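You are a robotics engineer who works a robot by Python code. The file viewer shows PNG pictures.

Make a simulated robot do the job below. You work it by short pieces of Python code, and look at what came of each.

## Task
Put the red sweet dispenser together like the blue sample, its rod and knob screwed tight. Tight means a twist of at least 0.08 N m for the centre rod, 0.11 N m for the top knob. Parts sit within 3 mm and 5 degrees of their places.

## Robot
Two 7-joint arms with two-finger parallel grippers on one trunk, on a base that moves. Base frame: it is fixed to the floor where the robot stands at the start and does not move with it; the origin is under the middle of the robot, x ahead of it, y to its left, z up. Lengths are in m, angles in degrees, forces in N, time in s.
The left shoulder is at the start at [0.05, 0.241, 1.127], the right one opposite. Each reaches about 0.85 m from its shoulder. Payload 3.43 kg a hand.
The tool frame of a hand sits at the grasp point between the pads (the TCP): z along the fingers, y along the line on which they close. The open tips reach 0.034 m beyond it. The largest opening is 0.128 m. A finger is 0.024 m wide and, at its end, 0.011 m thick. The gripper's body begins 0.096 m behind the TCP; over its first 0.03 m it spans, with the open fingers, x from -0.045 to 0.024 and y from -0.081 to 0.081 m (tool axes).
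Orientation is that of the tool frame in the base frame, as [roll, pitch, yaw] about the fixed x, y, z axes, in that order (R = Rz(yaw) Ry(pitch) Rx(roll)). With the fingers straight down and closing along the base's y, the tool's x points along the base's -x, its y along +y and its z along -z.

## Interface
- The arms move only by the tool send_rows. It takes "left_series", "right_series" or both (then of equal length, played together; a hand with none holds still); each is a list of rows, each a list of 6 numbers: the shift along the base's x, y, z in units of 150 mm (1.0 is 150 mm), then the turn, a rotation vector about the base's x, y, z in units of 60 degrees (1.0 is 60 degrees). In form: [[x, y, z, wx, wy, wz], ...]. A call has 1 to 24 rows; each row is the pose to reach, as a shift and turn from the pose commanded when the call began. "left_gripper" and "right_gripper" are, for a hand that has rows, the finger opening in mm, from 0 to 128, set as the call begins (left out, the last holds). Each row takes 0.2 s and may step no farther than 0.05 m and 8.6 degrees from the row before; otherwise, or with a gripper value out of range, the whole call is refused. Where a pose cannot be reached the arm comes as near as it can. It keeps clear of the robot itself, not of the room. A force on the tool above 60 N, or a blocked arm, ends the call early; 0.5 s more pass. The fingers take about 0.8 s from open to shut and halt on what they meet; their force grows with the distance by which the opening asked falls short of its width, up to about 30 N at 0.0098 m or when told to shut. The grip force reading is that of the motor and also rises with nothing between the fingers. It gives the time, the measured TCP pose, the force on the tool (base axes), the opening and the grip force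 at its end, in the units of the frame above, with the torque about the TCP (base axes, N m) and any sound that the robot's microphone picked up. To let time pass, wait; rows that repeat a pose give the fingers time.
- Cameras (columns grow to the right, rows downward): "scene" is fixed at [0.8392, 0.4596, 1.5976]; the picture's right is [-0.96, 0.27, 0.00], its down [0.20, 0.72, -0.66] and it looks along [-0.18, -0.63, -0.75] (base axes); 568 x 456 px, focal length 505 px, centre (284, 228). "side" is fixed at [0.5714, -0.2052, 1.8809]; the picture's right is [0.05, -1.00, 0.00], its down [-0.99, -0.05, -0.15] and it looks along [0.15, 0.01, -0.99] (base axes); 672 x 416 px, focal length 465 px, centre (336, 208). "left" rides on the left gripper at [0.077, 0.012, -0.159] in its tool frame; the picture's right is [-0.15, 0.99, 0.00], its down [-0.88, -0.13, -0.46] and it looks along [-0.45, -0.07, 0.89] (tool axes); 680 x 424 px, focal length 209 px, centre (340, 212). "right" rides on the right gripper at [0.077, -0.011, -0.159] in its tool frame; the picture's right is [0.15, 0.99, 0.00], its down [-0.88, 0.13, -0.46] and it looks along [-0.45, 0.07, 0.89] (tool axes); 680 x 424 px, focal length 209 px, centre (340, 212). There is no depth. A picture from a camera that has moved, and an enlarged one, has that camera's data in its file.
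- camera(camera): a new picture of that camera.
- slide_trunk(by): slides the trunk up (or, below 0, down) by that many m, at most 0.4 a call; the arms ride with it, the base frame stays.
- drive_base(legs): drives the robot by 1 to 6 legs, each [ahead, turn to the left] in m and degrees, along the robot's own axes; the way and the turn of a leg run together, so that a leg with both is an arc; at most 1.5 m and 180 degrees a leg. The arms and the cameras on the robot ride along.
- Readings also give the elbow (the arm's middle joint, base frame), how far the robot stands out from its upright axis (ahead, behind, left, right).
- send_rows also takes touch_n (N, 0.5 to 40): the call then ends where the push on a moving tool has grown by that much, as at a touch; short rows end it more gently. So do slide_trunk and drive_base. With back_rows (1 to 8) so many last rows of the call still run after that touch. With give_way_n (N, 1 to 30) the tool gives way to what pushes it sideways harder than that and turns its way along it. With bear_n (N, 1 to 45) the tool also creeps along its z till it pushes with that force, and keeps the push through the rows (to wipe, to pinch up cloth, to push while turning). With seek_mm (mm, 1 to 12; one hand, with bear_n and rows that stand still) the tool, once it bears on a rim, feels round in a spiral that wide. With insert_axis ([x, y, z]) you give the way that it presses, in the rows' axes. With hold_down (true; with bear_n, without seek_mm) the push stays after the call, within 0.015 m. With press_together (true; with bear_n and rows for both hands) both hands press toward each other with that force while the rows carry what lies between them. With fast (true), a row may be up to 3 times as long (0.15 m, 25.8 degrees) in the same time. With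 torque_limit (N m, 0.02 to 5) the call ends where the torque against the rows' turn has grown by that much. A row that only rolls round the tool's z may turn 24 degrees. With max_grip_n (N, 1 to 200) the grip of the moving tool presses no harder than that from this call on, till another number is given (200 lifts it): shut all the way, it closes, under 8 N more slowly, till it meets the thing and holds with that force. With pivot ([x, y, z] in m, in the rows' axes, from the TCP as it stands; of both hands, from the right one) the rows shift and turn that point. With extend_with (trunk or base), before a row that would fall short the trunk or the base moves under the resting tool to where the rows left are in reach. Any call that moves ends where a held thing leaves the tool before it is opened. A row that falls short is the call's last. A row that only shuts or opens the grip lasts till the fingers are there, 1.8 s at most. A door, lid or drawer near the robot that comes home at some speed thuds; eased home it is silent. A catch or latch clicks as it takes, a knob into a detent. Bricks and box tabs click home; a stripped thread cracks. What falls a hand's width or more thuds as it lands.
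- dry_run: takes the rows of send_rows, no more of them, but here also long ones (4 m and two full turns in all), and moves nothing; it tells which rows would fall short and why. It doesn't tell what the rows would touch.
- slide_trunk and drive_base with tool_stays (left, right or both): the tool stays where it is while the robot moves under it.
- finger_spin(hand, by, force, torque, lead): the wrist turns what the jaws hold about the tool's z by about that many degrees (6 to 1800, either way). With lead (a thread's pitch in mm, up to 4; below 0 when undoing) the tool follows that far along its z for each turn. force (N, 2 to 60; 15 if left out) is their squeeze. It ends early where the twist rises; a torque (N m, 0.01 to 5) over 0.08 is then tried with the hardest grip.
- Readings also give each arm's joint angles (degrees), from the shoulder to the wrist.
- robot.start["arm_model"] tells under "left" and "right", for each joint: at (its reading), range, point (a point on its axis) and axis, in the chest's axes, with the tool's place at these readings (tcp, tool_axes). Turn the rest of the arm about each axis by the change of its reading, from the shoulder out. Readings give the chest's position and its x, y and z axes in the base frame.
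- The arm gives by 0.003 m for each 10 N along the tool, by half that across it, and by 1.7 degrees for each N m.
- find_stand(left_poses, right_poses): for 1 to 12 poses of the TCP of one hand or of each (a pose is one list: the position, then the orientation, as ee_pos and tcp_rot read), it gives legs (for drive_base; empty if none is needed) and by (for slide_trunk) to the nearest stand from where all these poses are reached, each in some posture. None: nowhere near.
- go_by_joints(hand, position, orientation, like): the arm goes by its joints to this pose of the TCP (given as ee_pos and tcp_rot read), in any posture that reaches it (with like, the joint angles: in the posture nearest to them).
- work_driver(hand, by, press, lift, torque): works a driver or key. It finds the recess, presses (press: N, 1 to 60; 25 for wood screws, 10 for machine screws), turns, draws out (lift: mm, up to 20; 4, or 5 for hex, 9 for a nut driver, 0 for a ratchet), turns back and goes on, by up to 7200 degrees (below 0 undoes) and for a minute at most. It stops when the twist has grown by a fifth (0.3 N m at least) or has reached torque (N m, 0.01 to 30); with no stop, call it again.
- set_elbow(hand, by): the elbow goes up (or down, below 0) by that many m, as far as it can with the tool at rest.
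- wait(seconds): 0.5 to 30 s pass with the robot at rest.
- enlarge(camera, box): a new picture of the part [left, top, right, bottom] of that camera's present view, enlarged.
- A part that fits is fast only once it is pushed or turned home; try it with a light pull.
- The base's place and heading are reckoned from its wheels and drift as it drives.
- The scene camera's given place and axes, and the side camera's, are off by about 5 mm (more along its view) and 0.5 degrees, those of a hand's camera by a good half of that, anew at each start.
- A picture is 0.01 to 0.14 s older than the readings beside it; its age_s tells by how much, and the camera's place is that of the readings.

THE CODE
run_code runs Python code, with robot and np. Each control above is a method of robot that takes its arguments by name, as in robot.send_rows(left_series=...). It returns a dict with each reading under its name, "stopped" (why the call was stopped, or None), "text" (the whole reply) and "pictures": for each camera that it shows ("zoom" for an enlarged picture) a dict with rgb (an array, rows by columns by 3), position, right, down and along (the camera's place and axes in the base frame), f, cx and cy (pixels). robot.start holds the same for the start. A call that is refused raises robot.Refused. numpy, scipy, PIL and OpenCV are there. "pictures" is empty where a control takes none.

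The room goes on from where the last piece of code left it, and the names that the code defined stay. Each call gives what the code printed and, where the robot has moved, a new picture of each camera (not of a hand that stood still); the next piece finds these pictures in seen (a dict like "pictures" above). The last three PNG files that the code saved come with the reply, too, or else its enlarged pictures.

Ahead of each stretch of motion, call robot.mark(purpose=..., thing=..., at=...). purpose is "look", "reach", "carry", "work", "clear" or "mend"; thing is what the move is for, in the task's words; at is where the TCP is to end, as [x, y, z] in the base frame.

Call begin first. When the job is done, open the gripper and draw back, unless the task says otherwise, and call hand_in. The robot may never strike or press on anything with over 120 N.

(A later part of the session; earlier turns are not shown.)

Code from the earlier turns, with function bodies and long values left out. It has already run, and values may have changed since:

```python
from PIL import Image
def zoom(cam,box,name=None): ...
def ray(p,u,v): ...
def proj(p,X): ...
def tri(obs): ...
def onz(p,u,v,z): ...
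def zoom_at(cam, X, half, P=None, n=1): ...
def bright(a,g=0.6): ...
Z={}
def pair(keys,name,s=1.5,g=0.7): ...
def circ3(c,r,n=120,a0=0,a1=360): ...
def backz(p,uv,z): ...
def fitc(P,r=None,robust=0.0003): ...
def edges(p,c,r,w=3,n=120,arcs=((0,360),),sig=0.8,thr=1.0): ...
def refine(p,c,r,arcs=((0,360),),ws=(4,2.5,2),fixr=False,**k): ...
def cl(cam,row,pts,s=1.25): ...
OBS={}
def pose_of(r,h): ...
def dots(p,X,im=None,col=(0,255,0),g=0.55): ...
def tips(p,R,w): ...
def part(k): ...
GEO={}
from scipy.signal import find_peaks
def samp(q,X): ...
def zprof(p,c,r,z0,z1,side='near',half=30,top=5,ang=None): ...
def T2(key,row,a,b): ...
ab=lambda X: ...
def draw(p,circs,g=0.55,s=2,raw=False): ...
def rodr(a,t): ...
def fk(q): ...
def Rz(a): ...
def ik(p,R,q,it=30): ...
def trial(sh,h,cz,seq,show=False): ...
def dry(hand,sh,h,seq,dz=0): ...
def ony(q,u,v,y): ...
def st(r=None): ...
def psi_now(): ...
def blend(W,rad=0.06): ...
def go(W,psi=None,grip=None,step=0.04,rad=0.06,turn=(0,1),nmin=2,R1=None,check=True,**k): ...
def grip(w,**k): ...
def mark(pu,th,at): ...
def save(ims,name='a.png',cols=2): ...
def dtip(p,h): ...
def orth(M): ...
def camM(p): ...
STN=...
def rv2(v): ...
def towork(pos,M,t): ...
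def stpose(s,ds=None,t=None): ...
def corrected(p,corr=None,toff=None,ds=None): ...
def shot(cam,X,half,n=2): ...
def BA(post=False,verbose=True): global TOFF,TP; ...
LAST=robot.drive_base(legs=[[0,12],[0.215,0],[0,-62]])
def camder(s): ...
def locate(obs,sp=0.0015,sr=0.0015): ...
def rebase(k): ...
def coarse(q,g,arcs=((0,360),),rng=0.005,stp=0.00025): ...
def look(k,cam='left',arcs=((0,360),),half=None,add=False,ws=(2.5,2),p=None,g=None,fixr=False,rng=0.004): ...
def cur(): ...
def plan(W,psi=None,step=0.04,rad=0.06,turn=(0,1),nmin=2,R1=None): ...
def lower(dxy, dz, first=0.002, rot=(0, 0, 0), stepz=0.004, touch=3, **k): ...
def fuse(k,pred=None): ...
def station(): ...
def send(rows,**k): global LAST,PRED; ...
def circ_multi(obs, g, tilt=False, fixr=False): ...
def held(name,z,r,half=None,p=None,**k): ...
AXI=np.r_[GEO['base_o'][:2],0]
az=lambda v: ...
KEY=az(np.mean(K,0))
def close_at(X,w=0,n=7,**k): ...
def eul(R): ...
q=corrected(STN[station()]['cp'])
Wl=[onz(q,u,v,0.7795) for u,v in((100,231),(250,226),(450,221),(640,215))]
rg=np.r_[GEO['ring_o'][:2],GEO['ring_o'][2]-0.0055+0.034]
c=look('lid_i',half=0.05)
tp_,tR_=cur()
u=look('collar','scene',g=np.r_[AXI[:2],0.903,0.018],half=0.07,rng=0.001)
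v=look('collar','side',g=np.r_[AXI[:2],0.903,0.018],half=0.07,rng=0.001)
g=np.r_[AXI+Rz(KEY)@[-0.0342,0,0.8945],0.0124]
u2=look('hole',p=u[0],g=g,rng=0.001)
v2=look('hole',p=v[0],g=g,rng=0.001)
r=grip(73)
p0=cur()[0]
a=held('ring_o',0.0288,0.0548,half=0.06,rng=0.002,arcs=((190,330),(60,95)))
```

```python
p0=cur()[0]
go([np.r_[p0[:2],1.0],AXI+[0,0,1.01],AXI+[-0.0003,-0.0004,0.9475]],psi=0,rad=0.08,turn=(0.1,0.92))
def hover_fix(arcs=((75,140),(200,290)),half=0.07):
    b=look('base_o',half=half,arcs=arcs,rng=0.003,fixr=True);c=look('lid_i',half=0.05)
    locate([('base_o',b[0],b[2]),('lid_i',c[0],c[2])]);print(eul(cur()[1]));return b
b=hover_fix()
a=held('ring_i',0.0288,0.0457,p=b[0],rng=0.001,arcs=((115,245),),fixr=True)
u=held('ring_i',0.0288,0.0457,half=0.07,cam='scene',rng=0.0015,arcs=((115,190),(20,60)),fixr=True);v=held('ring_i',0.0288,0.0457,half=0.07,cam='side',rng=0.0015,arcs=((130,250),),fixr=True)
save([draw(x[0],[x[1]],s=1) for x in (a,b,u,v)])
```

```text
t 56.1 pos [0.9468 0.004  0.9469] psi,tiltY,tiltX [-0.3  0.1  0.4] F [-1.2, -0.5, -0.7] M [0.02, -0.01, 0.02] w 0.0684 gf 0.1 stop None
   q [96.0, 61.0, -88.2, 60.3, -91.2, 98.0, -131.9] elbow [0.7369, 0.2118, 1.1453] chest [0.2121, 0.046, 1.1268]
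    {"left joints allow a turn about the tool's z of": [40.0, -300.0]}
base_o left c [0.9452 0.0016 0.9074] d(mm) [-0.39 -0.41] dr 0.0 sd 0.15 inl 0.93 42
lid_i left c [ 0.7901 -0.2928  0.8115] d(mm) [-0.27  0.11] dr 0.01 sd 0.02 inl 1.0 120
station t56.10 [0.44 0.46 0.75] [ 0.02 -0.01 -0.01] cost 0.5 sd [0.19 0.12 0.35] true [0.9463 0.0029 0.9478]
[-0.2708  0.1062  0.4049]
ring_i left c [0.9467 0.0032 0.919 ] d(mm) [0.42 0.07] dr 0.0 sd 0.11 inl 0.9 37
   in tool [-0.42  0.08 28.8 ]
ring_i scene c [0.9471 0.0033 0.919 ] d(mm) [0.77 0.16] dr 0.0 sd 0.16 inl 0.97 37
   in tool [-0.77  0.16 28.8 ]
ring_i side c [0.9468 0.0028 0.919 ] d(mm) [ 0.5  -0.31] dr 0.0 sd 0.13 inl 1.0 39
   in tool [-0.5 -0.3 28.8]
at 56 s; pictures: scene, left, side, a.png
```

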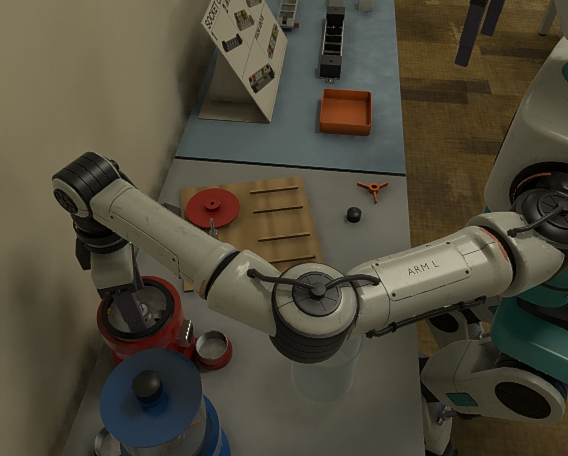

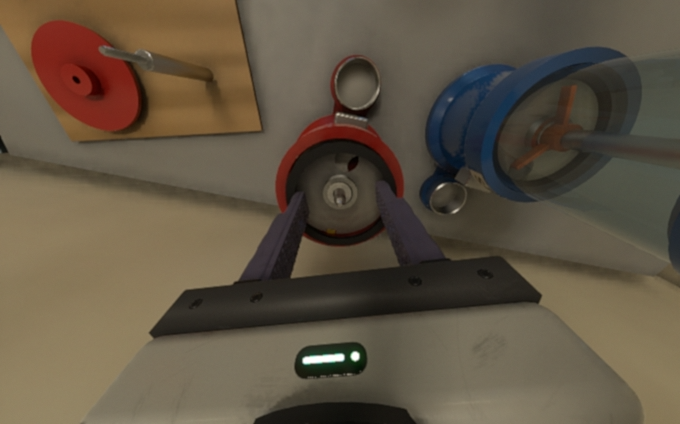

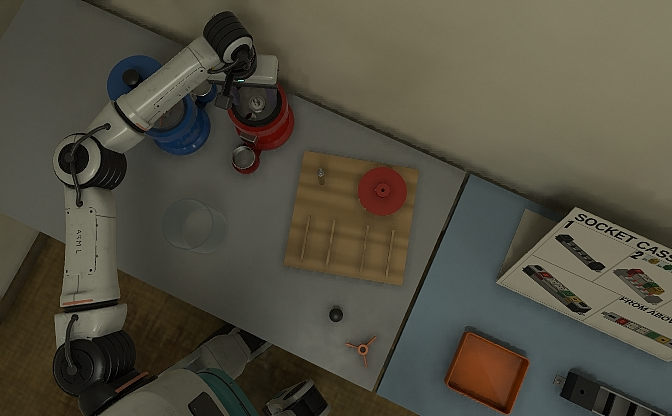

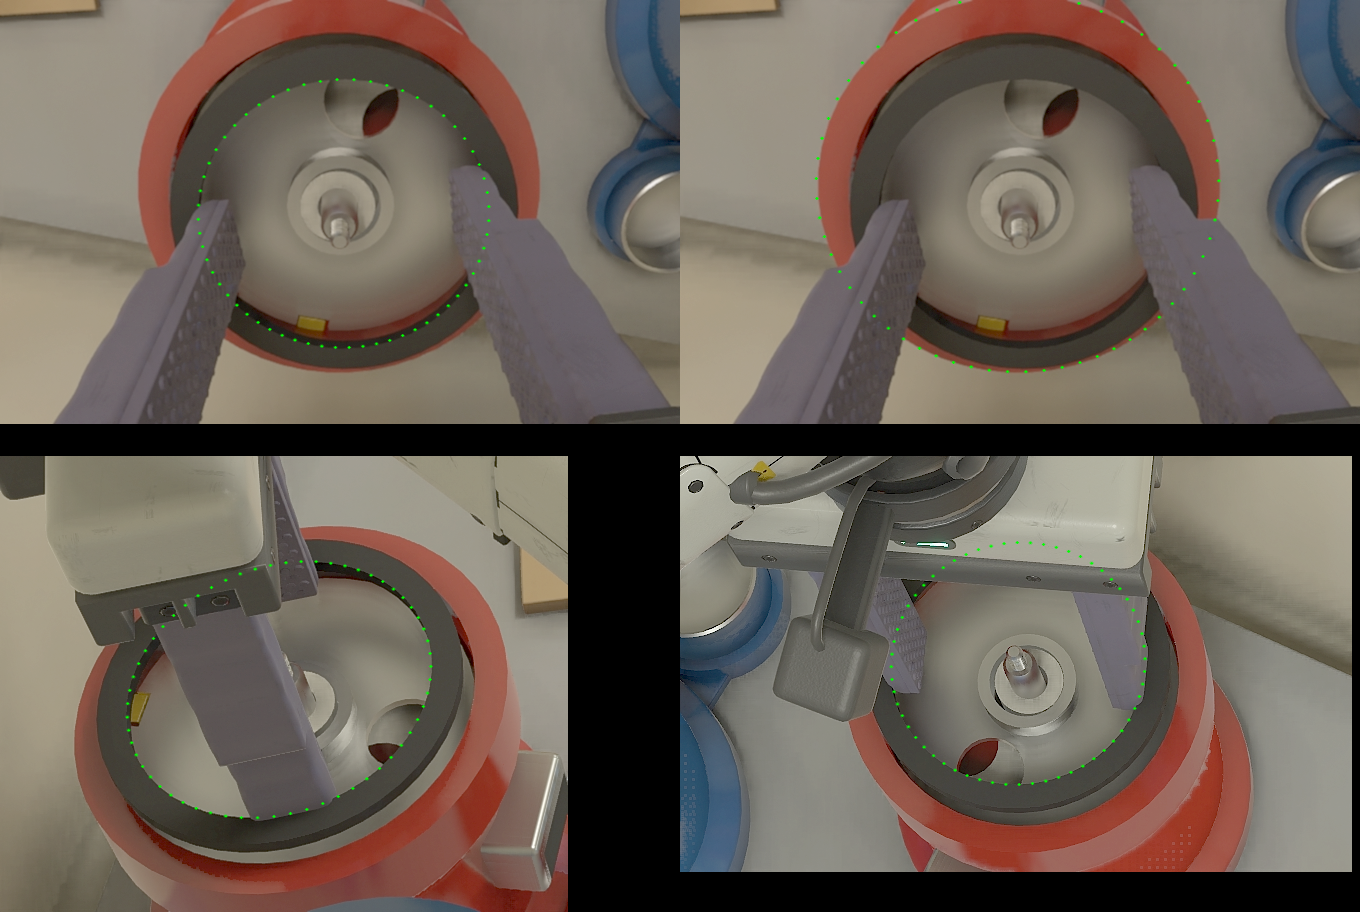

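```python
r=lower([-0.0013,-0.0011],0.021,stepz=0.004,touch=3,rot=(-0.15,0,0))
b=hover_fix(arcs=((100,140),(200,260),(-20,20)))
a=held('ring_i',0.0288,0.0457,p=b[0],rng=0.001,arcs=((115,245),),fixr=True)
save([draw(x[0],[x[1]],s=1) for x in (a,b)])
```

```text
t 57.4 pos [ 0.9442 -0.0001  0.9422] psi,tiltY,tiltX [-0.2  0.1  0.3] F [-0.1, 0.0, 0.3] M [-0.01, 0.02, -0.01] w 0.0684 gf 0.1 stop stopped in row 4 (left hand): the force on the tool changed by as much as was asked; the commanded pose now lies on the row's line, as far along as the tool got
   q [95.2, 61.0, -88.1, 60.9, -91.1, 97.2, -131.2] elbow [0.7359, 0.2104, 1.1421] chest [0.2119, 0.0459, 1.1268]
    {"left joints allow a turn about the tool's z of": [40.0, -300.0], 'stopped in row 4 (left hand)': "the force on the tool changed by as much as was asked; the commanded pose now lies on the row's line, as far along as the tool got"}
   cam-derived [ 0.9446 -0.0007  0.9421] [-0.2   0.14  0.29]
base_o left c [0.9458 0.0019 0.9074] d(mm) [ 0.22 -0.06] dr 0.0 sd 0.1 inl 1.0 44
lid_i left c [ 0.7907 -0.2933  0.8115] d(mm) [ 0.25 -0.32] dr 0.01 sd 0.03 inl 1.0 120
station t57.40 [-0.2   0.04 -0.04] [ 0.02 -0.01 -0.02] cost 0.8 sd [0.16 0.14 0.22] true [ 0.9444 -0.0007  0.942 ]
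[-0.2165  0.1336  0.3128]
ring_i left c [ 0.9448 -0.0004  0.9132] d(mm) [0.45 0.1 ] dr 0.0 sd 0.11 inl 0.98 40
   in tool [-0.45  0.1  28.8 ]
at 57 s; pictures: scene, left, side, a.png
```

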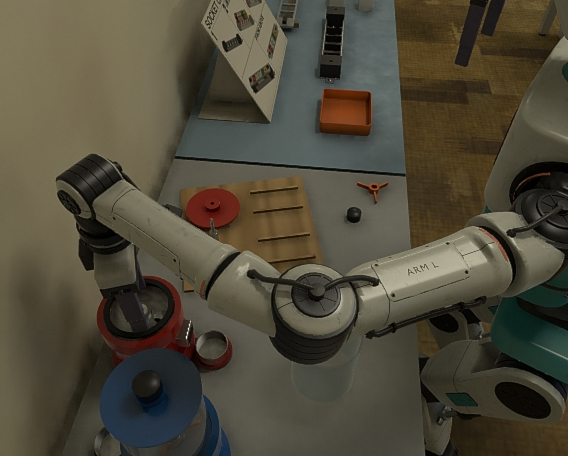

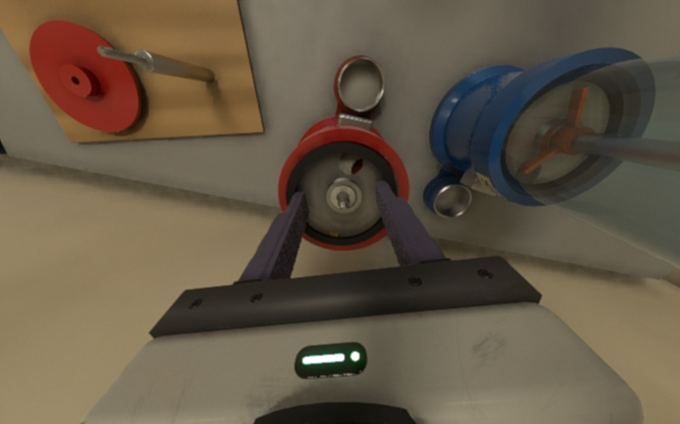

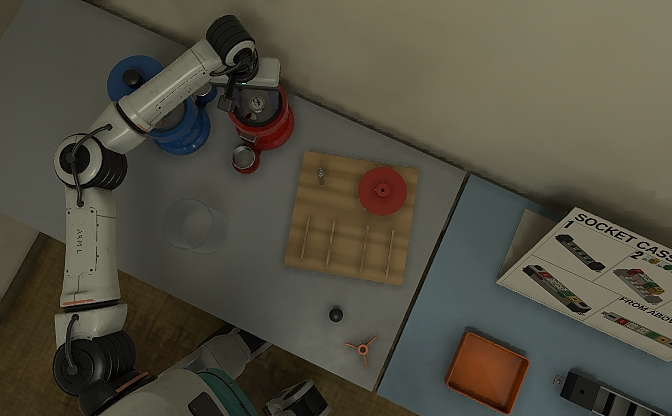

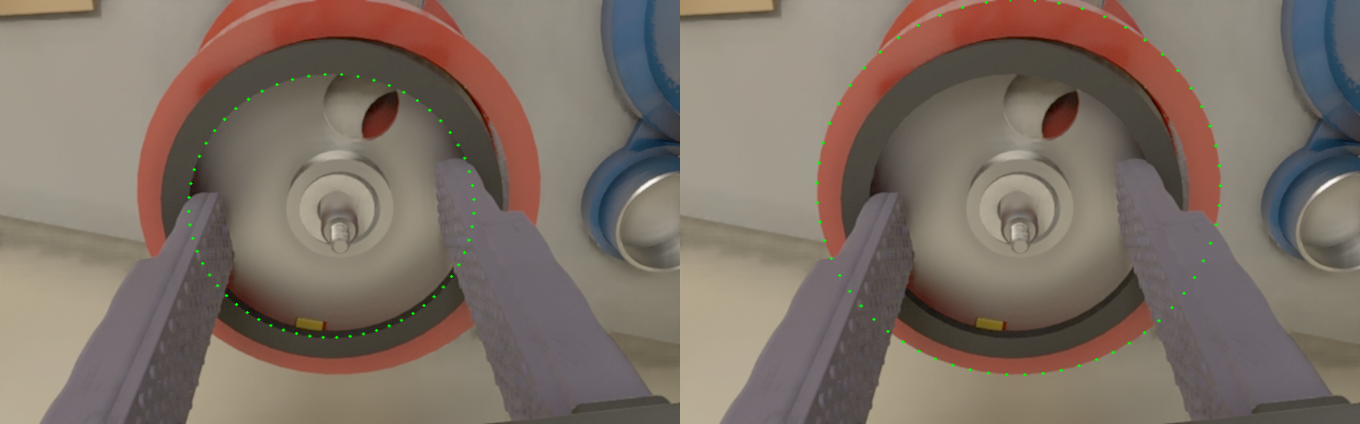

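```python
r=lower([0.0007,0.0021],0.0155,first=-0.0004,stepz=0.003,touch=3)
b=hover_fix(arcs=((100,140),(200,260),(-20,20)))
a=held('ring_i',0.0288,0.0457,p=b[0],rng=0.001,arcs=((115,245),),fixr=True)
save([draw(x[0],[x[1]],s=1) for x in (a,b)])
```

```text
t 59.5 pos [0.9455 0.0019 0.9295] psi,tiltY,tiltX [-0.2 -0.   0.4] F [0.1, -0.6, 0.7] M [-0.08, -0.01, 0.03] w 0.0684 gf 0.0 stop stopped in row 7 (left hand): the force on the tool changed by as much as was asked; the commanded pose now lies on the row's line, as far along as the tool got
   q [93.8, 61.4, -88.2, 61.3, -91.1, 95.7, -131.2] elbow [0.7339, 0.2129, 1.1375] chest [0.2119, 0.0459, 1.1268]
    {"left joints allow a turn about the tool's z of": [40.0, -300.0], 'stopped in row 7 (left hand)': "the force on the tool changed by as much as was asked; the commanded pose now lies on the row's line, as far along as the tool got"}
   cam-derived [0.9447 0.0016 0.9298] [-0.21  0.02  0.31]
base_o left c [0.9454 0.0025 0.9074] d(mm) [-0.14  0.51] dr 0.0 sd 0.06 inl 0.96 43
lid_i left c [ 0.7903 -0.2924  0.8115] d(mm) [-0.07  0.57] dr 0.01 sd 0.03 inl 1.0 120
station t59.50 [ 0.17 -0.51 -0.08] [-0.02  0.01 -0.01] cost 0.4 sd [0.16 0.13 0.21] true [0.9449 0.0011 0.9297]
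[-0.2224  0.0381  0.2924]
ring_i left c [0.9452 0.0013 0.9009] d(mm) [0.41 0.1 ] dr 0.0 sd 0.13 inl 0.93 38
   in tool [-0.41  0.1  28.8 ]
at 60 s; pictures: scene, left, side, a.png
```

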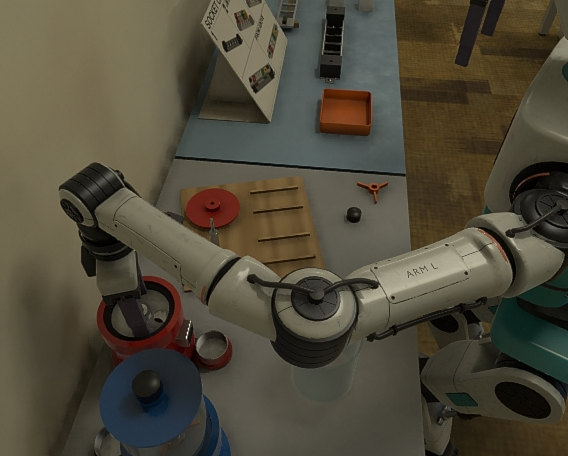

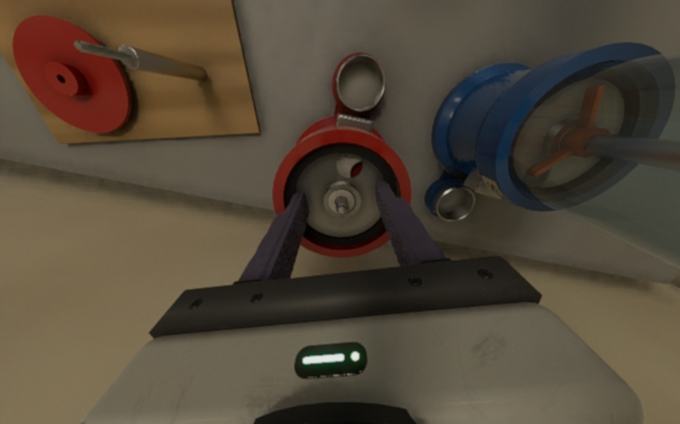

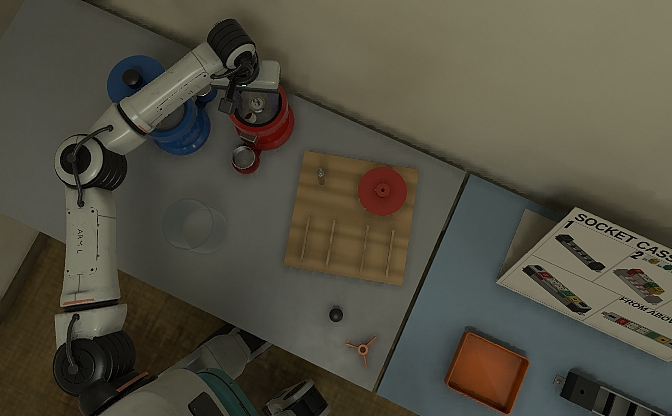

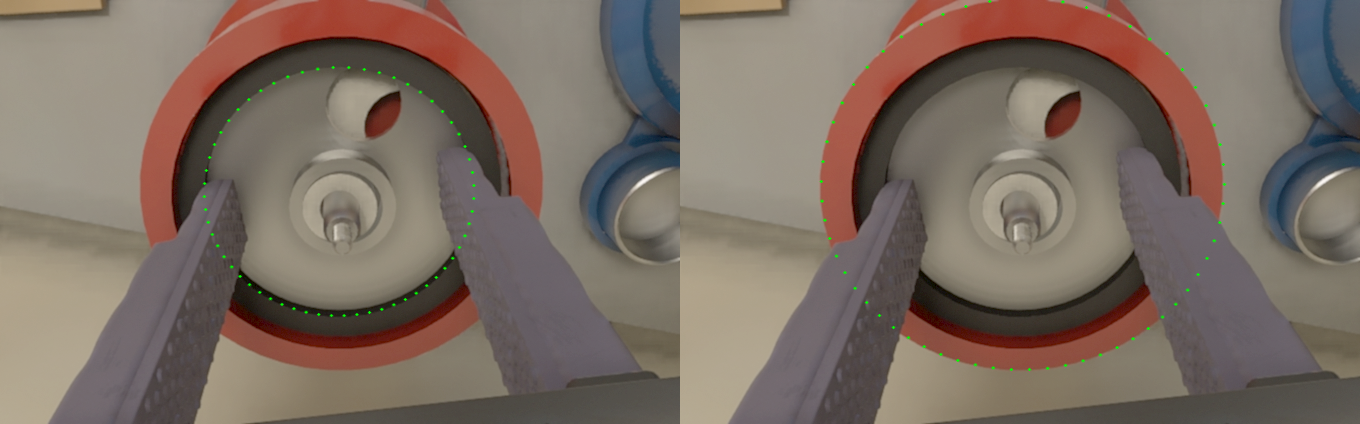

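```python
arms=[T2('stir',0,a_,b_)[0] for a_,b_ in(((225,242),(1223,177)),((453,241),(1157,405)),((364,385),(1002,228)))];print([(round(az(x-GEO['stir_o'][:3]),1),round(x[2],4)) for x in arms])
p0=cur()[0]
mark('clear','seal ring',p0+[0,0,0.06])
grip(50)
assert LAST['left_grip_width']<0.055
sr=np.r_[GEO['stir_o'][:2],GEO['stir_o'][2]-0.0040+0.034]
mark('reach','stirrer',sr)
go([p0+[0,0,0.08],sr+[0,0,0.14],sr],psi=-43.5,turn=(0.2,0.9),rad=0.06,step=0.045)
def knobz(): return T2('knob',1,(349,833),(1123,838))[0]
a=look('stir_o',half=0.045,rng=0.003);tp_,tR_=cur();print('hub in tool',tR_.T@(a[1][:3]-tp_),tp_,eul(tR_))
g=np.r_[AXI[:2],0.8997,0.0457]
u=look('ring','scene',g=g,half=0.07,rng=0.001,arcs=((20,190),));v=look('ring','side',g=g,half=0.07,rng=0.001,arcs=((125,290),))
circ_multi([(u[0],u[2]),(v[0],v[2])],u[1],True)
save([draw(x[0],[x[1]],s=1) for x in (a,u,v)])
```

```text
[(np.float64(-42.4), np.float64(0.7899)), (np.float64(-163.9), np.float64(0.7888)), (np.float64(76.1), np.float64(0.7884))]
t 60.6 pos [0.9455 0.0019 0.9296] psi,tiltY,tiltX [-0.2 -0.   0.2] F [0.0, 0.5, -0.4] M [0.01, 0.02, 0.04] w 0.0499 gf 0.1 stop None
   q [93.8, 61.5, -88.2, 61.4, -91.1, 95.7, -131.2] elbow [0.7339, 0.2129, 1.1375] chest [0.212, 0.0459, 1.1268]
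    {'left_mean force': [-0.01, -0.34, 0.22], 'right_mean force': [0.24, -0.11, -0.19], "left joints allow a turn about the tool's z of": [40.0, -300.0]}
t 65.0 pos [ 0.4259 -0.2701  0.8244] psi,tiltY,tiltX [-43.6   -0.14   0.  ] F [0.0, 0.1, -0.7] M [0.0, 0.0, 0.01] w 0.0499 gf 0.1 stop None
   q [85.4, 5.6, -97.1, 95.2, -95.3, 83.0, -84.3] elbow [0.6364, -0.0611, 1.096] chest [0.212, 0.0459, 1.127]
    {"left joints allow a turn about the tool's z of": [80.0, -270.0]}
stir_o left c [ 0.4257 -0.2693  0.7944] d(mm) [0.49 0.83] dr -0.01 sd 0.04 inl 0.98 116
hub in tool [0.0002 0.001  0.0302] [ 0.4251 -0.2702  0.8246] [-43.5729  -0.0248   0.0071]
ring scene c [0.9455 0.0016 0.8997] d(mm) [-0.05 -0.43] dr 0.25 sd 0.04 inl 1.0 56
ring side c [0.9455 0.0014 0.8997] d(mm) [-0.07 -0.61] dr 0.26 sd 0.06 inl 1.0 55
  circle [0.9456 0.0014 0.8995 0.046 ] tilt [-0.04 -0.02] rms 0.05
at 65 s; pictures: scene, left, side, a.png
```

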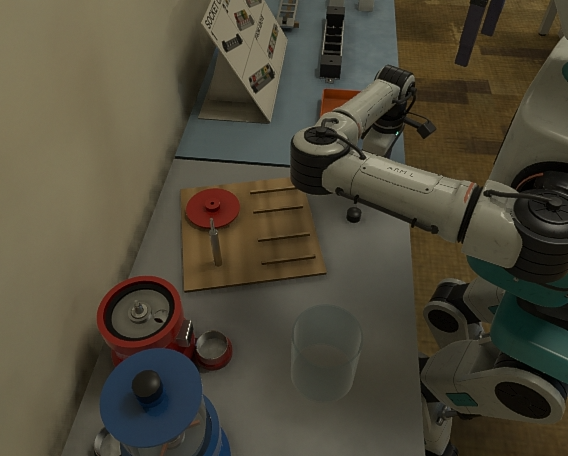

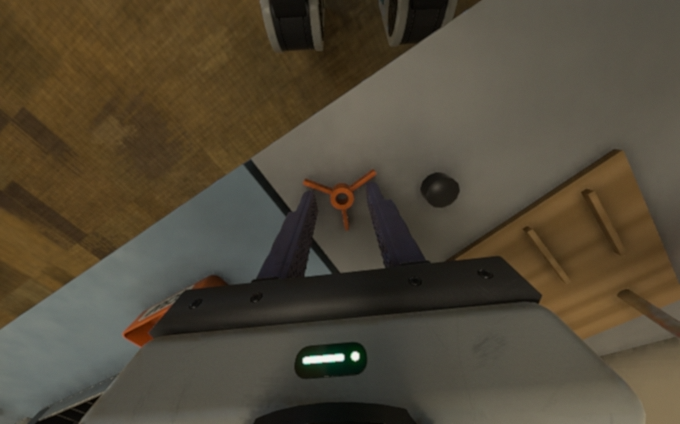

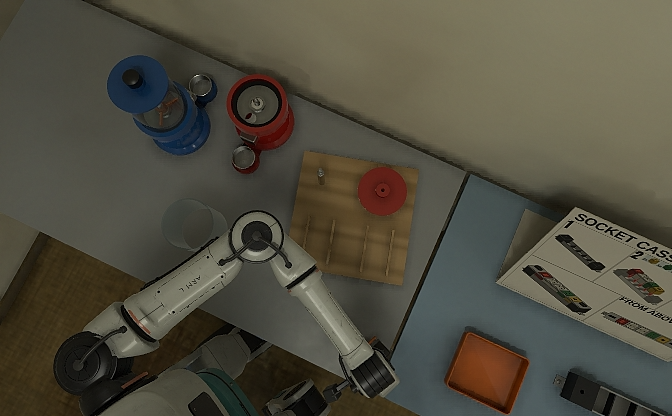

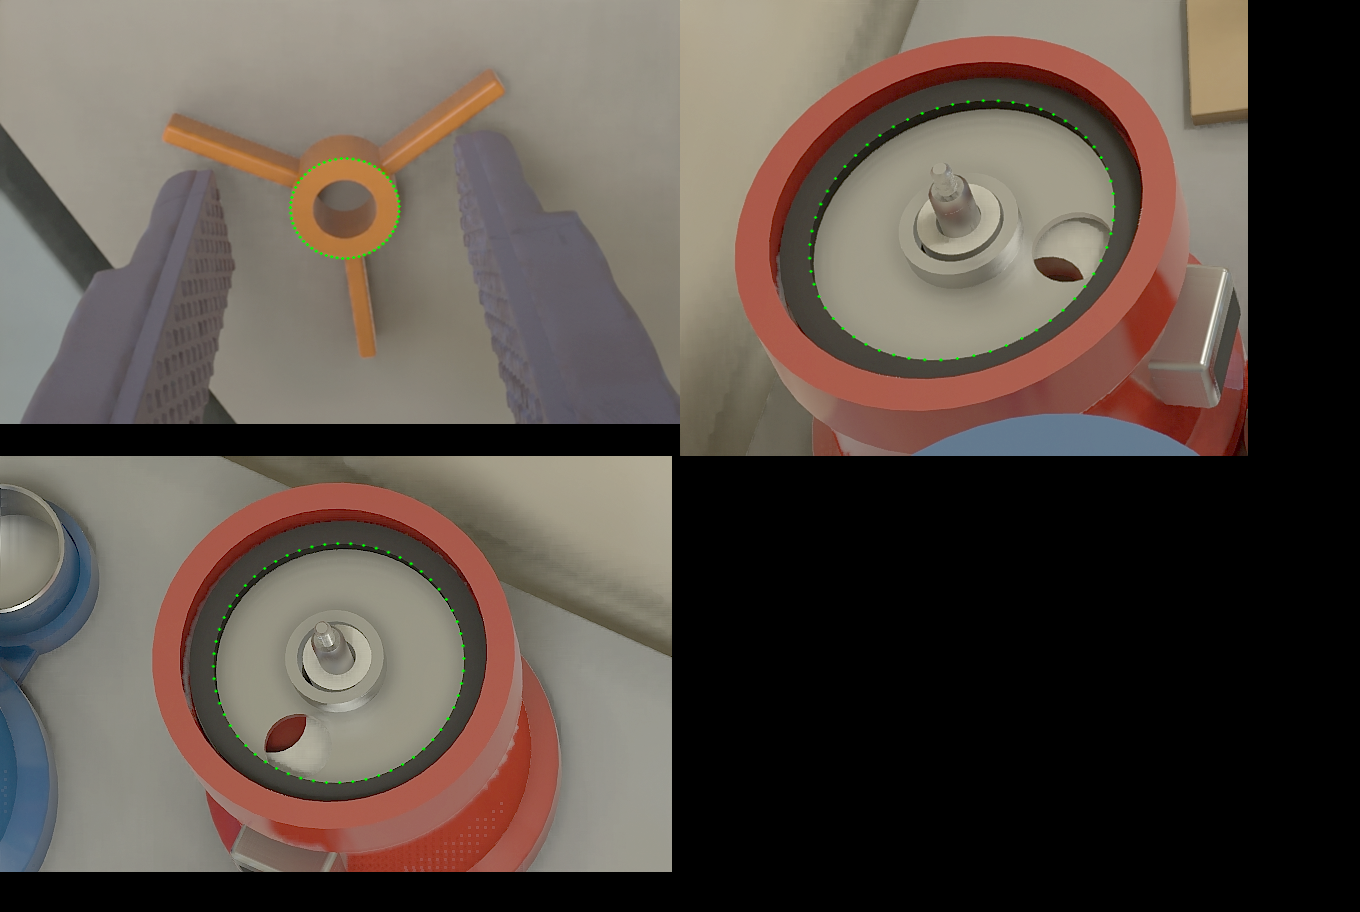

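```python
close_at(np.r_[a[1][:2],0.8241],max_grip_n=20)
assert 0.019<LAST['left_grip_width']<0.025 and LAST['left_grip_force']>12
a=held('stir_i',0.0297,0.0067,half=0.03,rng=0.002)
mark('carry','stirrer',AXI+[0,0,0.948])
p0=cur()[0]
go([p0+[0,0,0.15],AXI+[0,0,1.03],AXI+[0,0,0.9715]],psi=10,rad=0.08,turn=(0.1,0.85),step=0.045)
b=hover_fix(arcs=((100,140),(200,270),(-5,25)),half=0.08)
a=held('stir_i',0.0297,0.0067,half=0.03,rng=0.002);v=held('stir_o',0.0297,0.0116,half=0.05,cam='side',rng=0.002,fixr=True);u=held('stir_o',0.0297,0.0116,half=0.05,cam='scene',rng=0.002,fixr=True)
save([draw(x[0],[x[1]],s=1) for x in (a,b,u,v)])
```

```text
t 66.7 pos [ 0.4268 -0.2695  0.824 ] psi,tiltY,tiltX [-43.6   -0.07  -0.07] F [-0.8, 0.0, -0.3] M [-0.03, -0.02, 0.01] w 0.0212 gf 17.3 stop None
   q [85.4, 5.9, -97.1, 95.5, -95.4, 83.0, -84.1] elbow [0.6414, -0.0578, 1.1011] chest [0.212, 0.0459, 1.1269]
    {'left_mean force': [-0.07, -0.08, 0.11], 'right_mean force': [0.01, -0.05, 0.14], "left joints allow a turn about the tool's z of": [80.0, -270.0]}
stir_i left c [ 0.4263 -0.2694  0.7945] d(mm) [0.19 0.03] dr 0.08 sd 0.04 inl 0.99 119
   in tool [-0.11  0.15 29.7 ]
t 71.1 pos [0.9462 0.0049 0.9704] psi,tiltY,tiltX [ 9.8  -0.08  0.12] F [0.0, 0.4, -0.1] M [-0.02, -0.01, 0.01] w 0.0213 gf 17.1 stop None
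   q [97.4, 60.5, -85.5, 59.6, -92.6, 101.3, -122.2] elbow [0.7338, 0.2087, 1.1487] chest [0.212, 0.0459, 1.1263]
    {"left joints allow a turn about the tool's z of": [50.0, -290.0]}
base_o left c [0.9457 0.0021 0.9074] d(mm) [0.15 0.14] dr 0.0 sd 0.07 inl 0.93 39
lid_i left c [ 0.7909 -0.2931  0.8115] d(mm) [ 0.48 -0.17] dr 0.02 sd 0.03 inl 1.0 120
station t71.10 [-0.15 -0.16 -0.11] [ 0.01  0.01 -0.06] cost 0.7 sd [0.19 0.14 0.26] true [0.9457 0.003  0.9711]
[ 9.7209 -0.0461  0.162 ]
stir_i left c [0.9459 0.0033 0.9414] d(mm) [0.09 0.23] dr 0.1 sd 0.04 inl 1.0 115
   in tool [-0.12  0.21 29.7 ]
stir_o side c [0.9461 0.003  0.9414] d(mm) [ 0.34 -0.07] dr 0.0 sd 0.18 inl 0.85 87
   in tool [-0.32 -0.13 29.7 ]
stir_o scene c [0.9458 0.0024 0.9414] d(mm) [ 0.03 -0.66] dr 0.0 sd 0.14 inl 0.68 17
   in tool [ 0.08 -0.65 29.7 ]
at 71 s; pictures: scene, left, side, a.png
```

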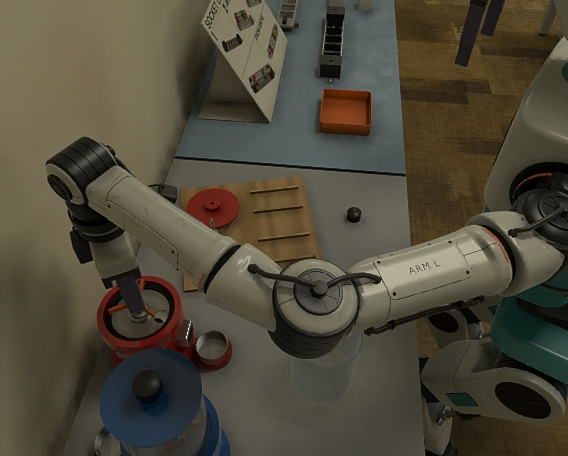

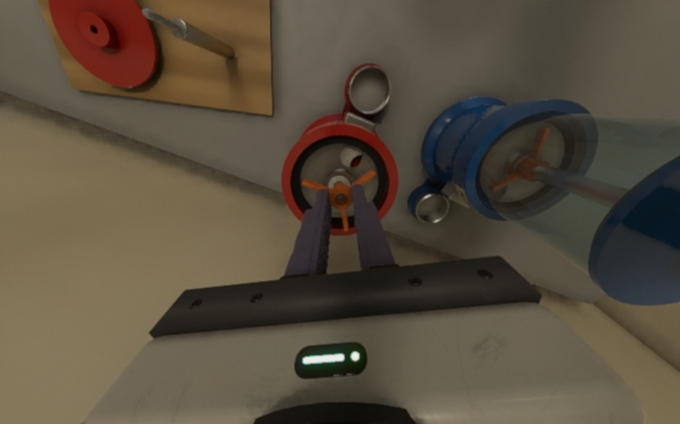

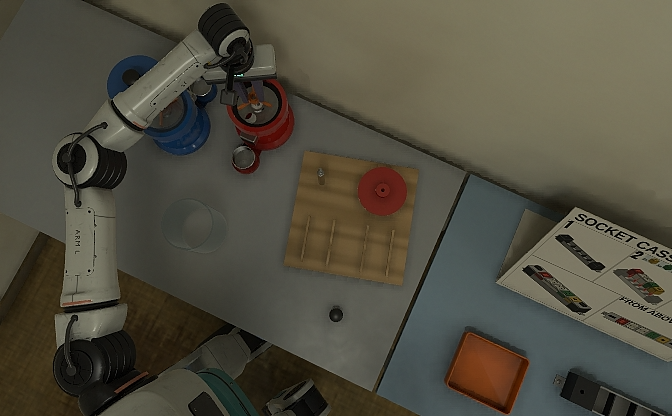

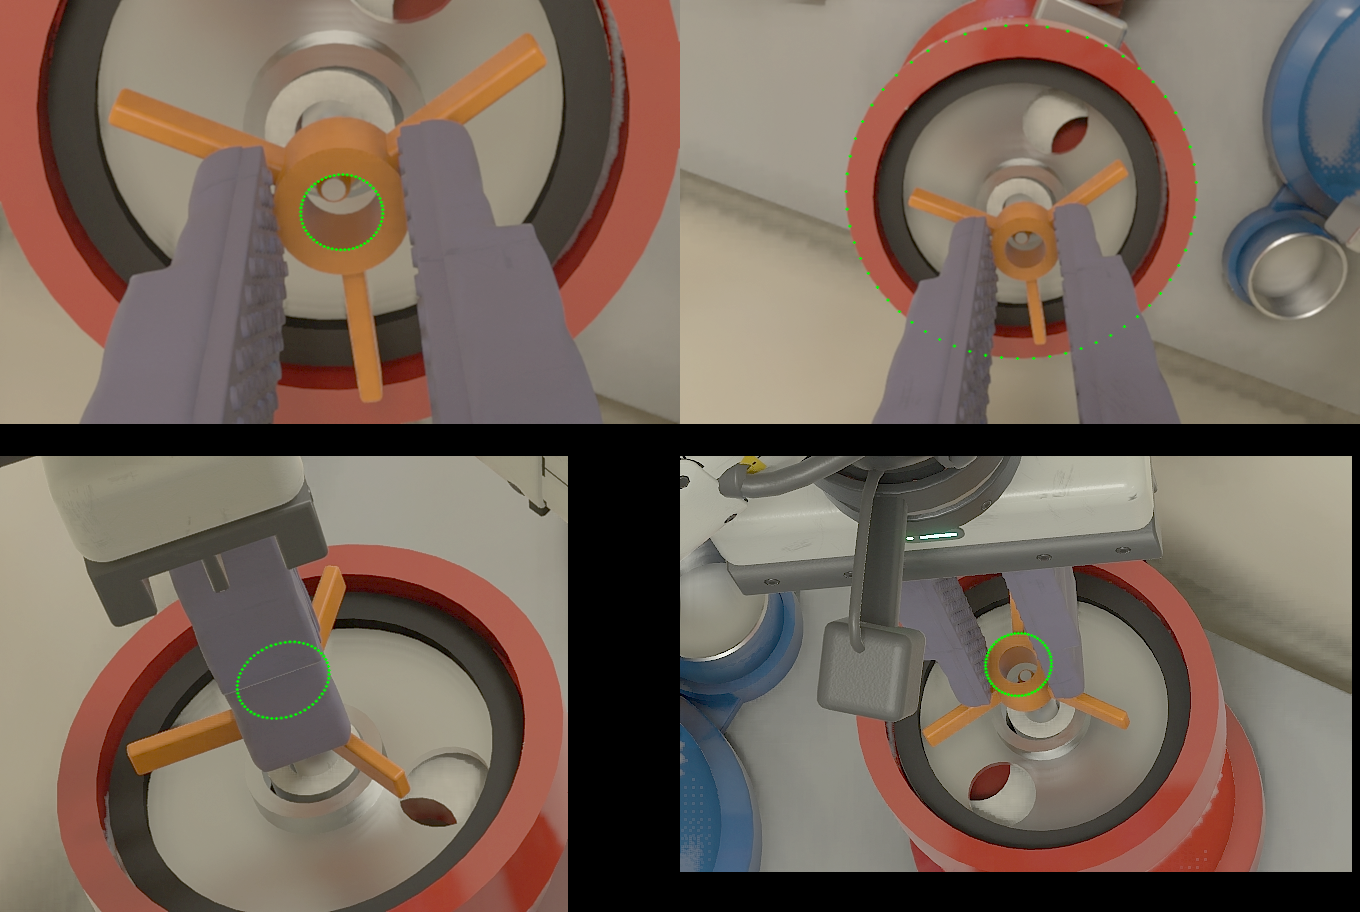

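```python
r=lower([-0.0003,-0.0007],0.0245,first=0.001,stepz=0.003,touch=3)
b=hover_fix(arcs=((100,140),(200,270),(-5,25)),half=0.08)
a=held('stir_o',0.0297,0.0116,half=0.03,rng=0.001,arcs=((140,240),),fixr=True)
save([draw(x[0],[x[1]],s=1) for x in (a,b)])
```

```text
t 73.1 pos [0.945  0.0021 0.9481] psi,tiltY,tiltX [ 9.8  -0.1   0.02] F [-0.2, -0.4, 2.2] M [-0.01, 0.04, -0.02] w 0.0213 gf 17.5 stop None
   q [94.7, 61.2, -85.7, 61.1, -92.2, 98.5, -121.4] elbow [0.7329, 0.2143, 1.1406] chest [0.2119, 0.0459, 1.1263]
    {"left joints allow a turn about the tool's z of": [50.0, -290.0]}
   cam-derived [0.9448 0.002  0.9475] [ 9.75 -0.04  0.  ]
base_o left c [0.9459 0.0027 0.9074] d(mm) [0.39 0.75] dr 0.0 sd 0.16 inl 0.79 34
lid_i left c [ 0.7912 -0.2919  0.8115] d(mm) [0.8  0.98] dr 0.01 sd 0.03 inl 1.0 120
station t73.10 [-0.47 -0.77  0.51] [ 0.02  0.01 -0.04] cost 1.8 sd [0.16 0.12 0.35] true [0.9443 0.0012 0.9481]
[ 9.7069 -0.0336  0.0256]
stir_o left c [0.9446 0.0014 0.9184] d(mm) [0.2  0.21] dr 0.0 sd 0.08 inl 0.97 32
   in tool [-0.23  0.17 29.7 ]
at 73 s; pictures: scene, left, side, a.png
```

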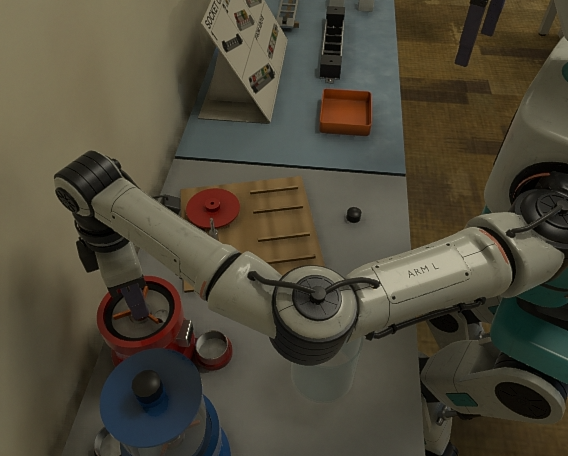

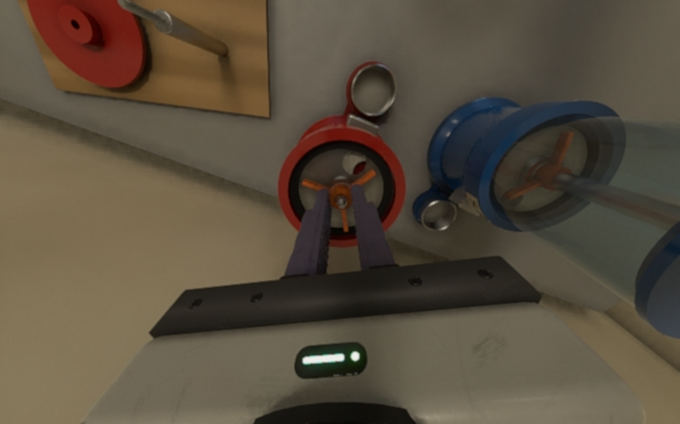

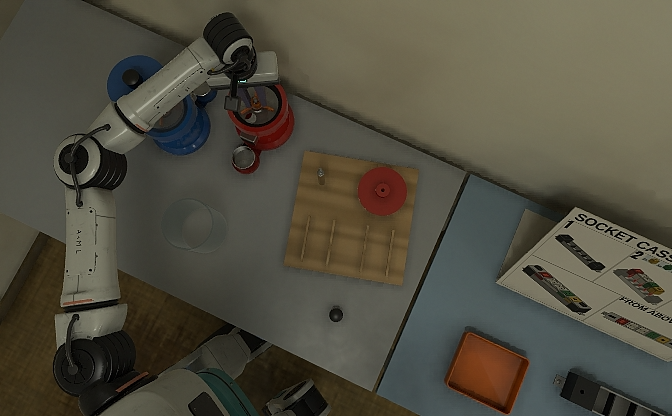

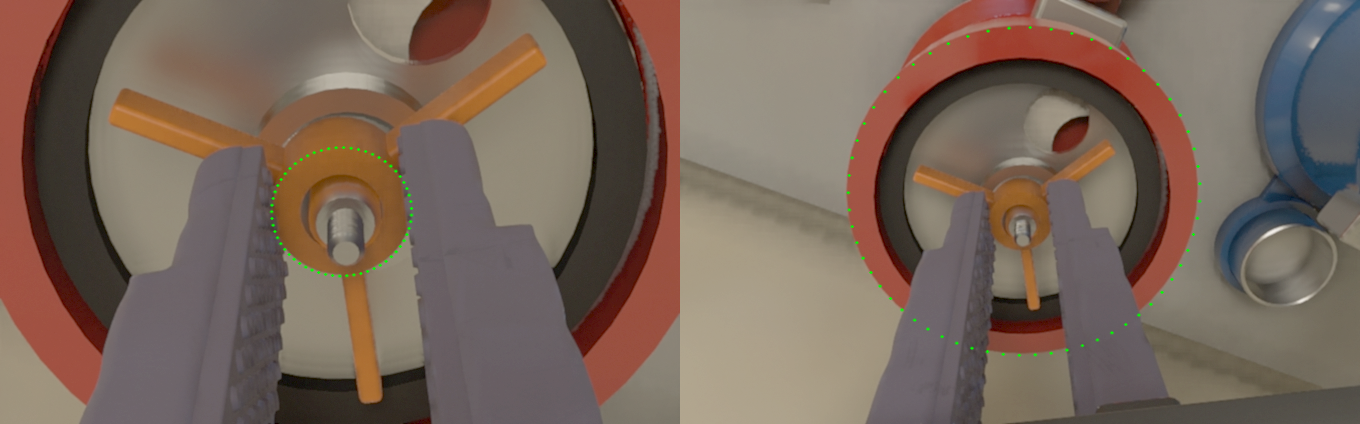

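```python
q=corrected(v[0])
for z in (0.16,0.18,0.19):print(z,[round(np.hypot(*(onz(q,uu-680,vv-424-32,0.971+z)[:2]-[0.9457,0.003])),4) for uu,vv in ((818,703),(905,722))])
RT=[T2('rod',1,a_,b_)[0] for a_,b_ in(((321,683),(1124,786)),((335,779),(1128,814)),((373,1017),(1137,882)))];print(RT)
rp=shot('left',RT[1],0.02,n=3);rs=shot('side',RT[1],0.02,n=3);rc=shot('scene',RT[1],0.02,n=3)
def ortho(p,c,half,n=400,g=0.6):
    q=corrected(p);t=np.linspace(half,-half,n);X,Y=np.meshgrid(t,t,indexing='ij')
    return bright(np.clip(samp(q,np.c_[c[0]+X.ravel(),c[1]+Y.ravel(),np.full(n*n,c[2])]),0,255).reshape(n,n,3),g)
KN=knobz();print(KN)
save([ortho(rp,RT[1],0.014),ortho(rs,RT[1],0.014),ortho(rc,RT[1],0.014),ortho(Z['knob','side'],KN,0.02)],cols=4)
Image.fromarray(draw(rp,[],s=2)).save('b.png')
p15=[p for p,uv in OBS['lid_i'] if p.get('stn')=='t15.10'][0];q=corrected(p15);zs=np.arange(0.888,0.899,0.00005)
d=(q['position']-RT[1])[:2];d=az(d);pr=np.array([samp(q,circ3([RT[1][0],RT[1][1],z],0.003,9,d-30,d+30)).mean() for z in zs]);i,_=find_peaks(-pr,prominence=8);print(np.diff(zs[i]))
```

```text
0.16 [np.float64(0.0902), np.float64(0.0935)]
0.18 [np.float64(0.0969), np.float64(0.1014)]
0.19 [np.float64(0.1004), np.float64(0.1055)]
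[array([ 0.8043, -0.1487,  0.921 ]), array([ 0.8044, -0.1487,  0.8853]), array([ 0.8044, -0.1484,  0.7873])]
[ 0.4974 -0.2044  0.7981]
[0.001 0.001 0.001 0.001 0.001 0.001 0.001 0.001 0.001 0.001]
at 73 s; pictures: a.png, b.png
```

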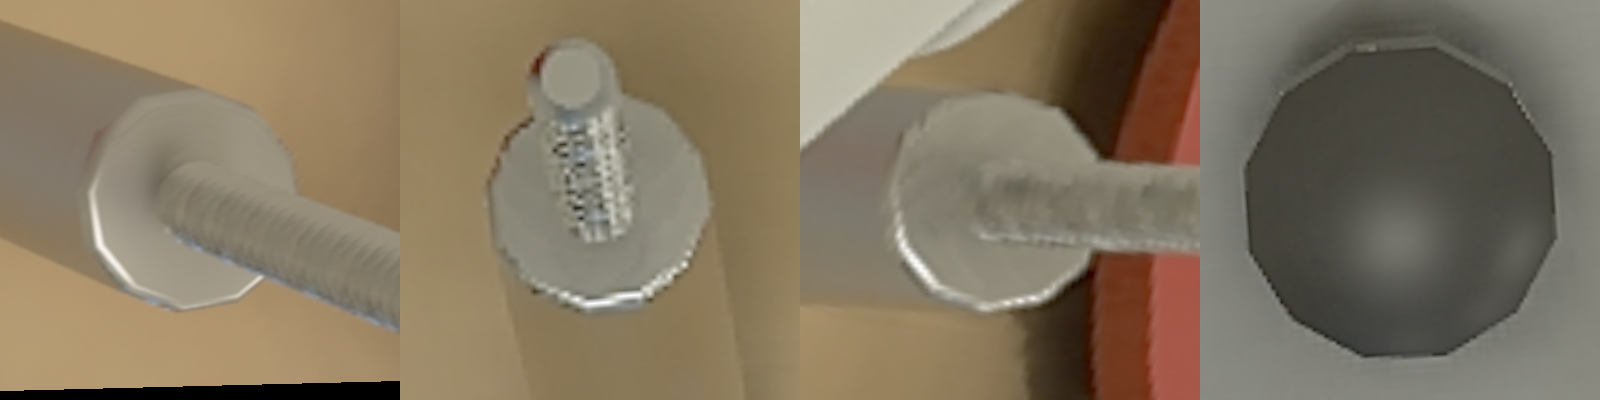

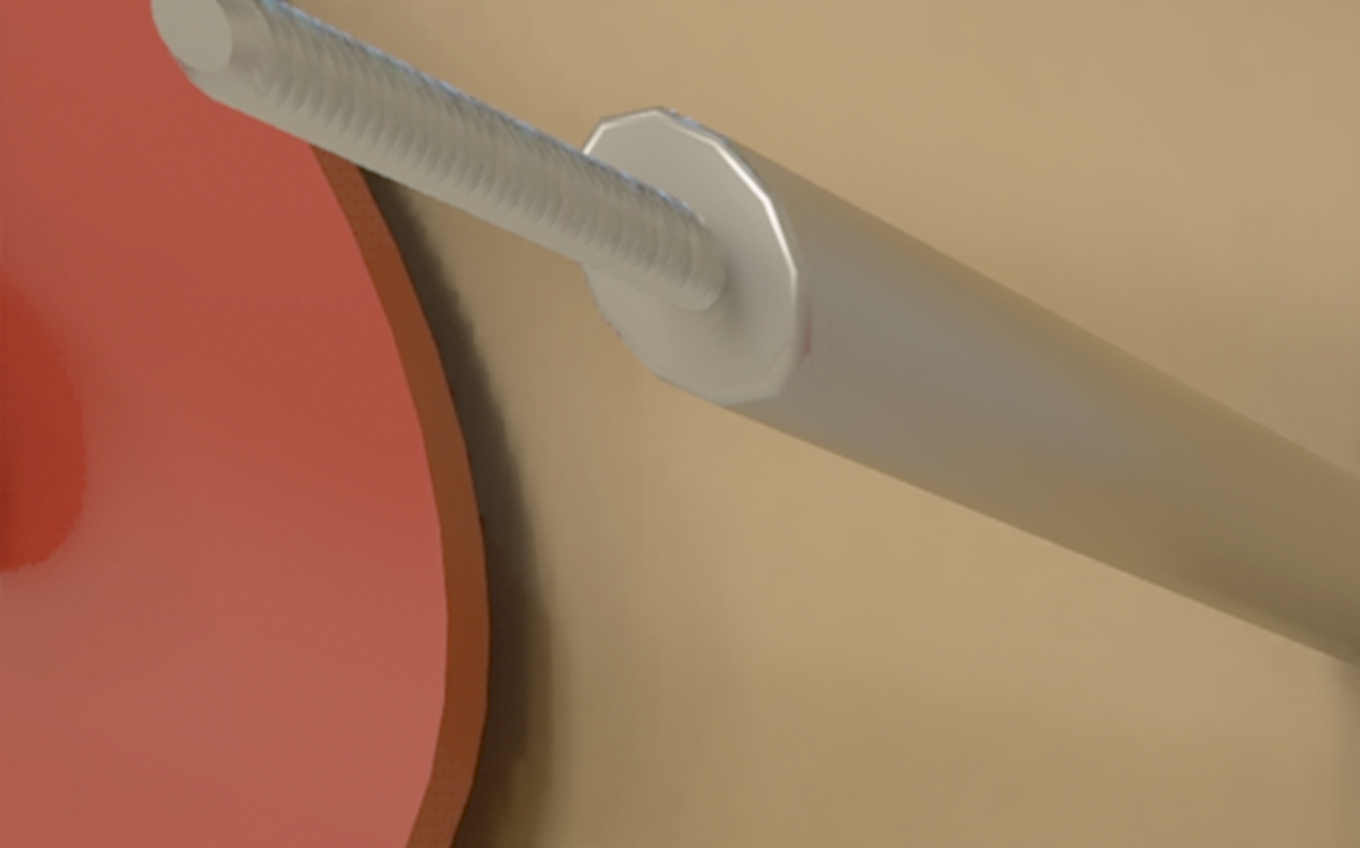

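```python
p0=cur()[0]
mark('clear','stirrer',p0+[0,0,0.05])
grip(40)
rd=np.r_[0.8044,-0.1486,0.8760]
mark('reach','centre rod',rd)
go([p0+[0,0,0.062],np.r_[rd[:2],1.0],rd],psi=38.2,turn=(0.1,0.8),rad=0.05,step=0.035)
a=look('lid_i',half=0.05);b=look('tray_o',half=0.05,arcs=((170,300),),fixr=True,rng=0.002)
locate([('lid_i',a[0],a[2])]);tp_,tR_=cur();print('rod in tool',tR_.T@(RT[1]-tp_),eul(tR_))
rp=shot('left',np.r_[rd[:2],0.86],0.045)
def rodc(c,zs):return [np.r_[c[:2],z,r] for z,r in zs]
Image.fromarray(draw(rp,rodc(rd,((0.7873,0.0078),(0.8853,0.0078),(0.921,0.002))),s=2)).save('a.png')
```

```text
t 73.9 pos [0.9448 0.0023 0.9479] psi,tiltY,tiltX [10.3  0.   0. ] F [0.2, 0.9, 2.5] M [0.01, 0.02, -0.04] w 0.0403 gf 0.0 stop None
   q [94.6, 61.4, -85.6, 61.2, -92.2, 98.5, -120.9] elbow [0.7343, 0.2124, 1.1421] chest [0.2118, 0.0459, 1.1263]
    {'left_mean force': [0.09, -0.08, 2.42], 'right_mean force': [-0.09, -0.06, -0.19], "left joints allow a turn about the tool's z of": [50.0, -290.0]}
t 76.8 pos [ 0.8051 -0.1477  0.8741] psi,tiltY,tiltX [37.9   0.11  0.3 ] F [0.3, 0.7, 0.2] M [0.0, 0.01, -0.04] w 0.0403 gf 0.0 stop None
   q [87.2, 48.9, -88.8, 80.4, -91.6, 89.0, -61.4] elbow [0.7411, 0.1467, 1.1163] chest [0.212, 0.0459, 1.1272]
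    {"left joints allow a turn about the tool's z of": [110.0, -230.0]}
lid_i left c [ 0.7905 -0.2931  0.8115] d(mm) [ 0.12 -0.19] dr 0.04 sd 0.02 inl 1.0 120
tray_o left c [0.845  0.04   0.7924] d(mm) [0.32 1.25] dr 0.0 sd 0.07 inl 1.0 39
station t76.80 [-0.05  0.07 -0.25] [ 0.  0. -0.] cost 0.1 sd [0.41 0.61 1.28] true [ 0.8048 -0.1479  0.8747]
rod in tool [ 0.0008 -0.0004 -0.0105] [37.9365  0.1047  0.1788]
at 77 s; pictures: scene, left, side, a.png
```

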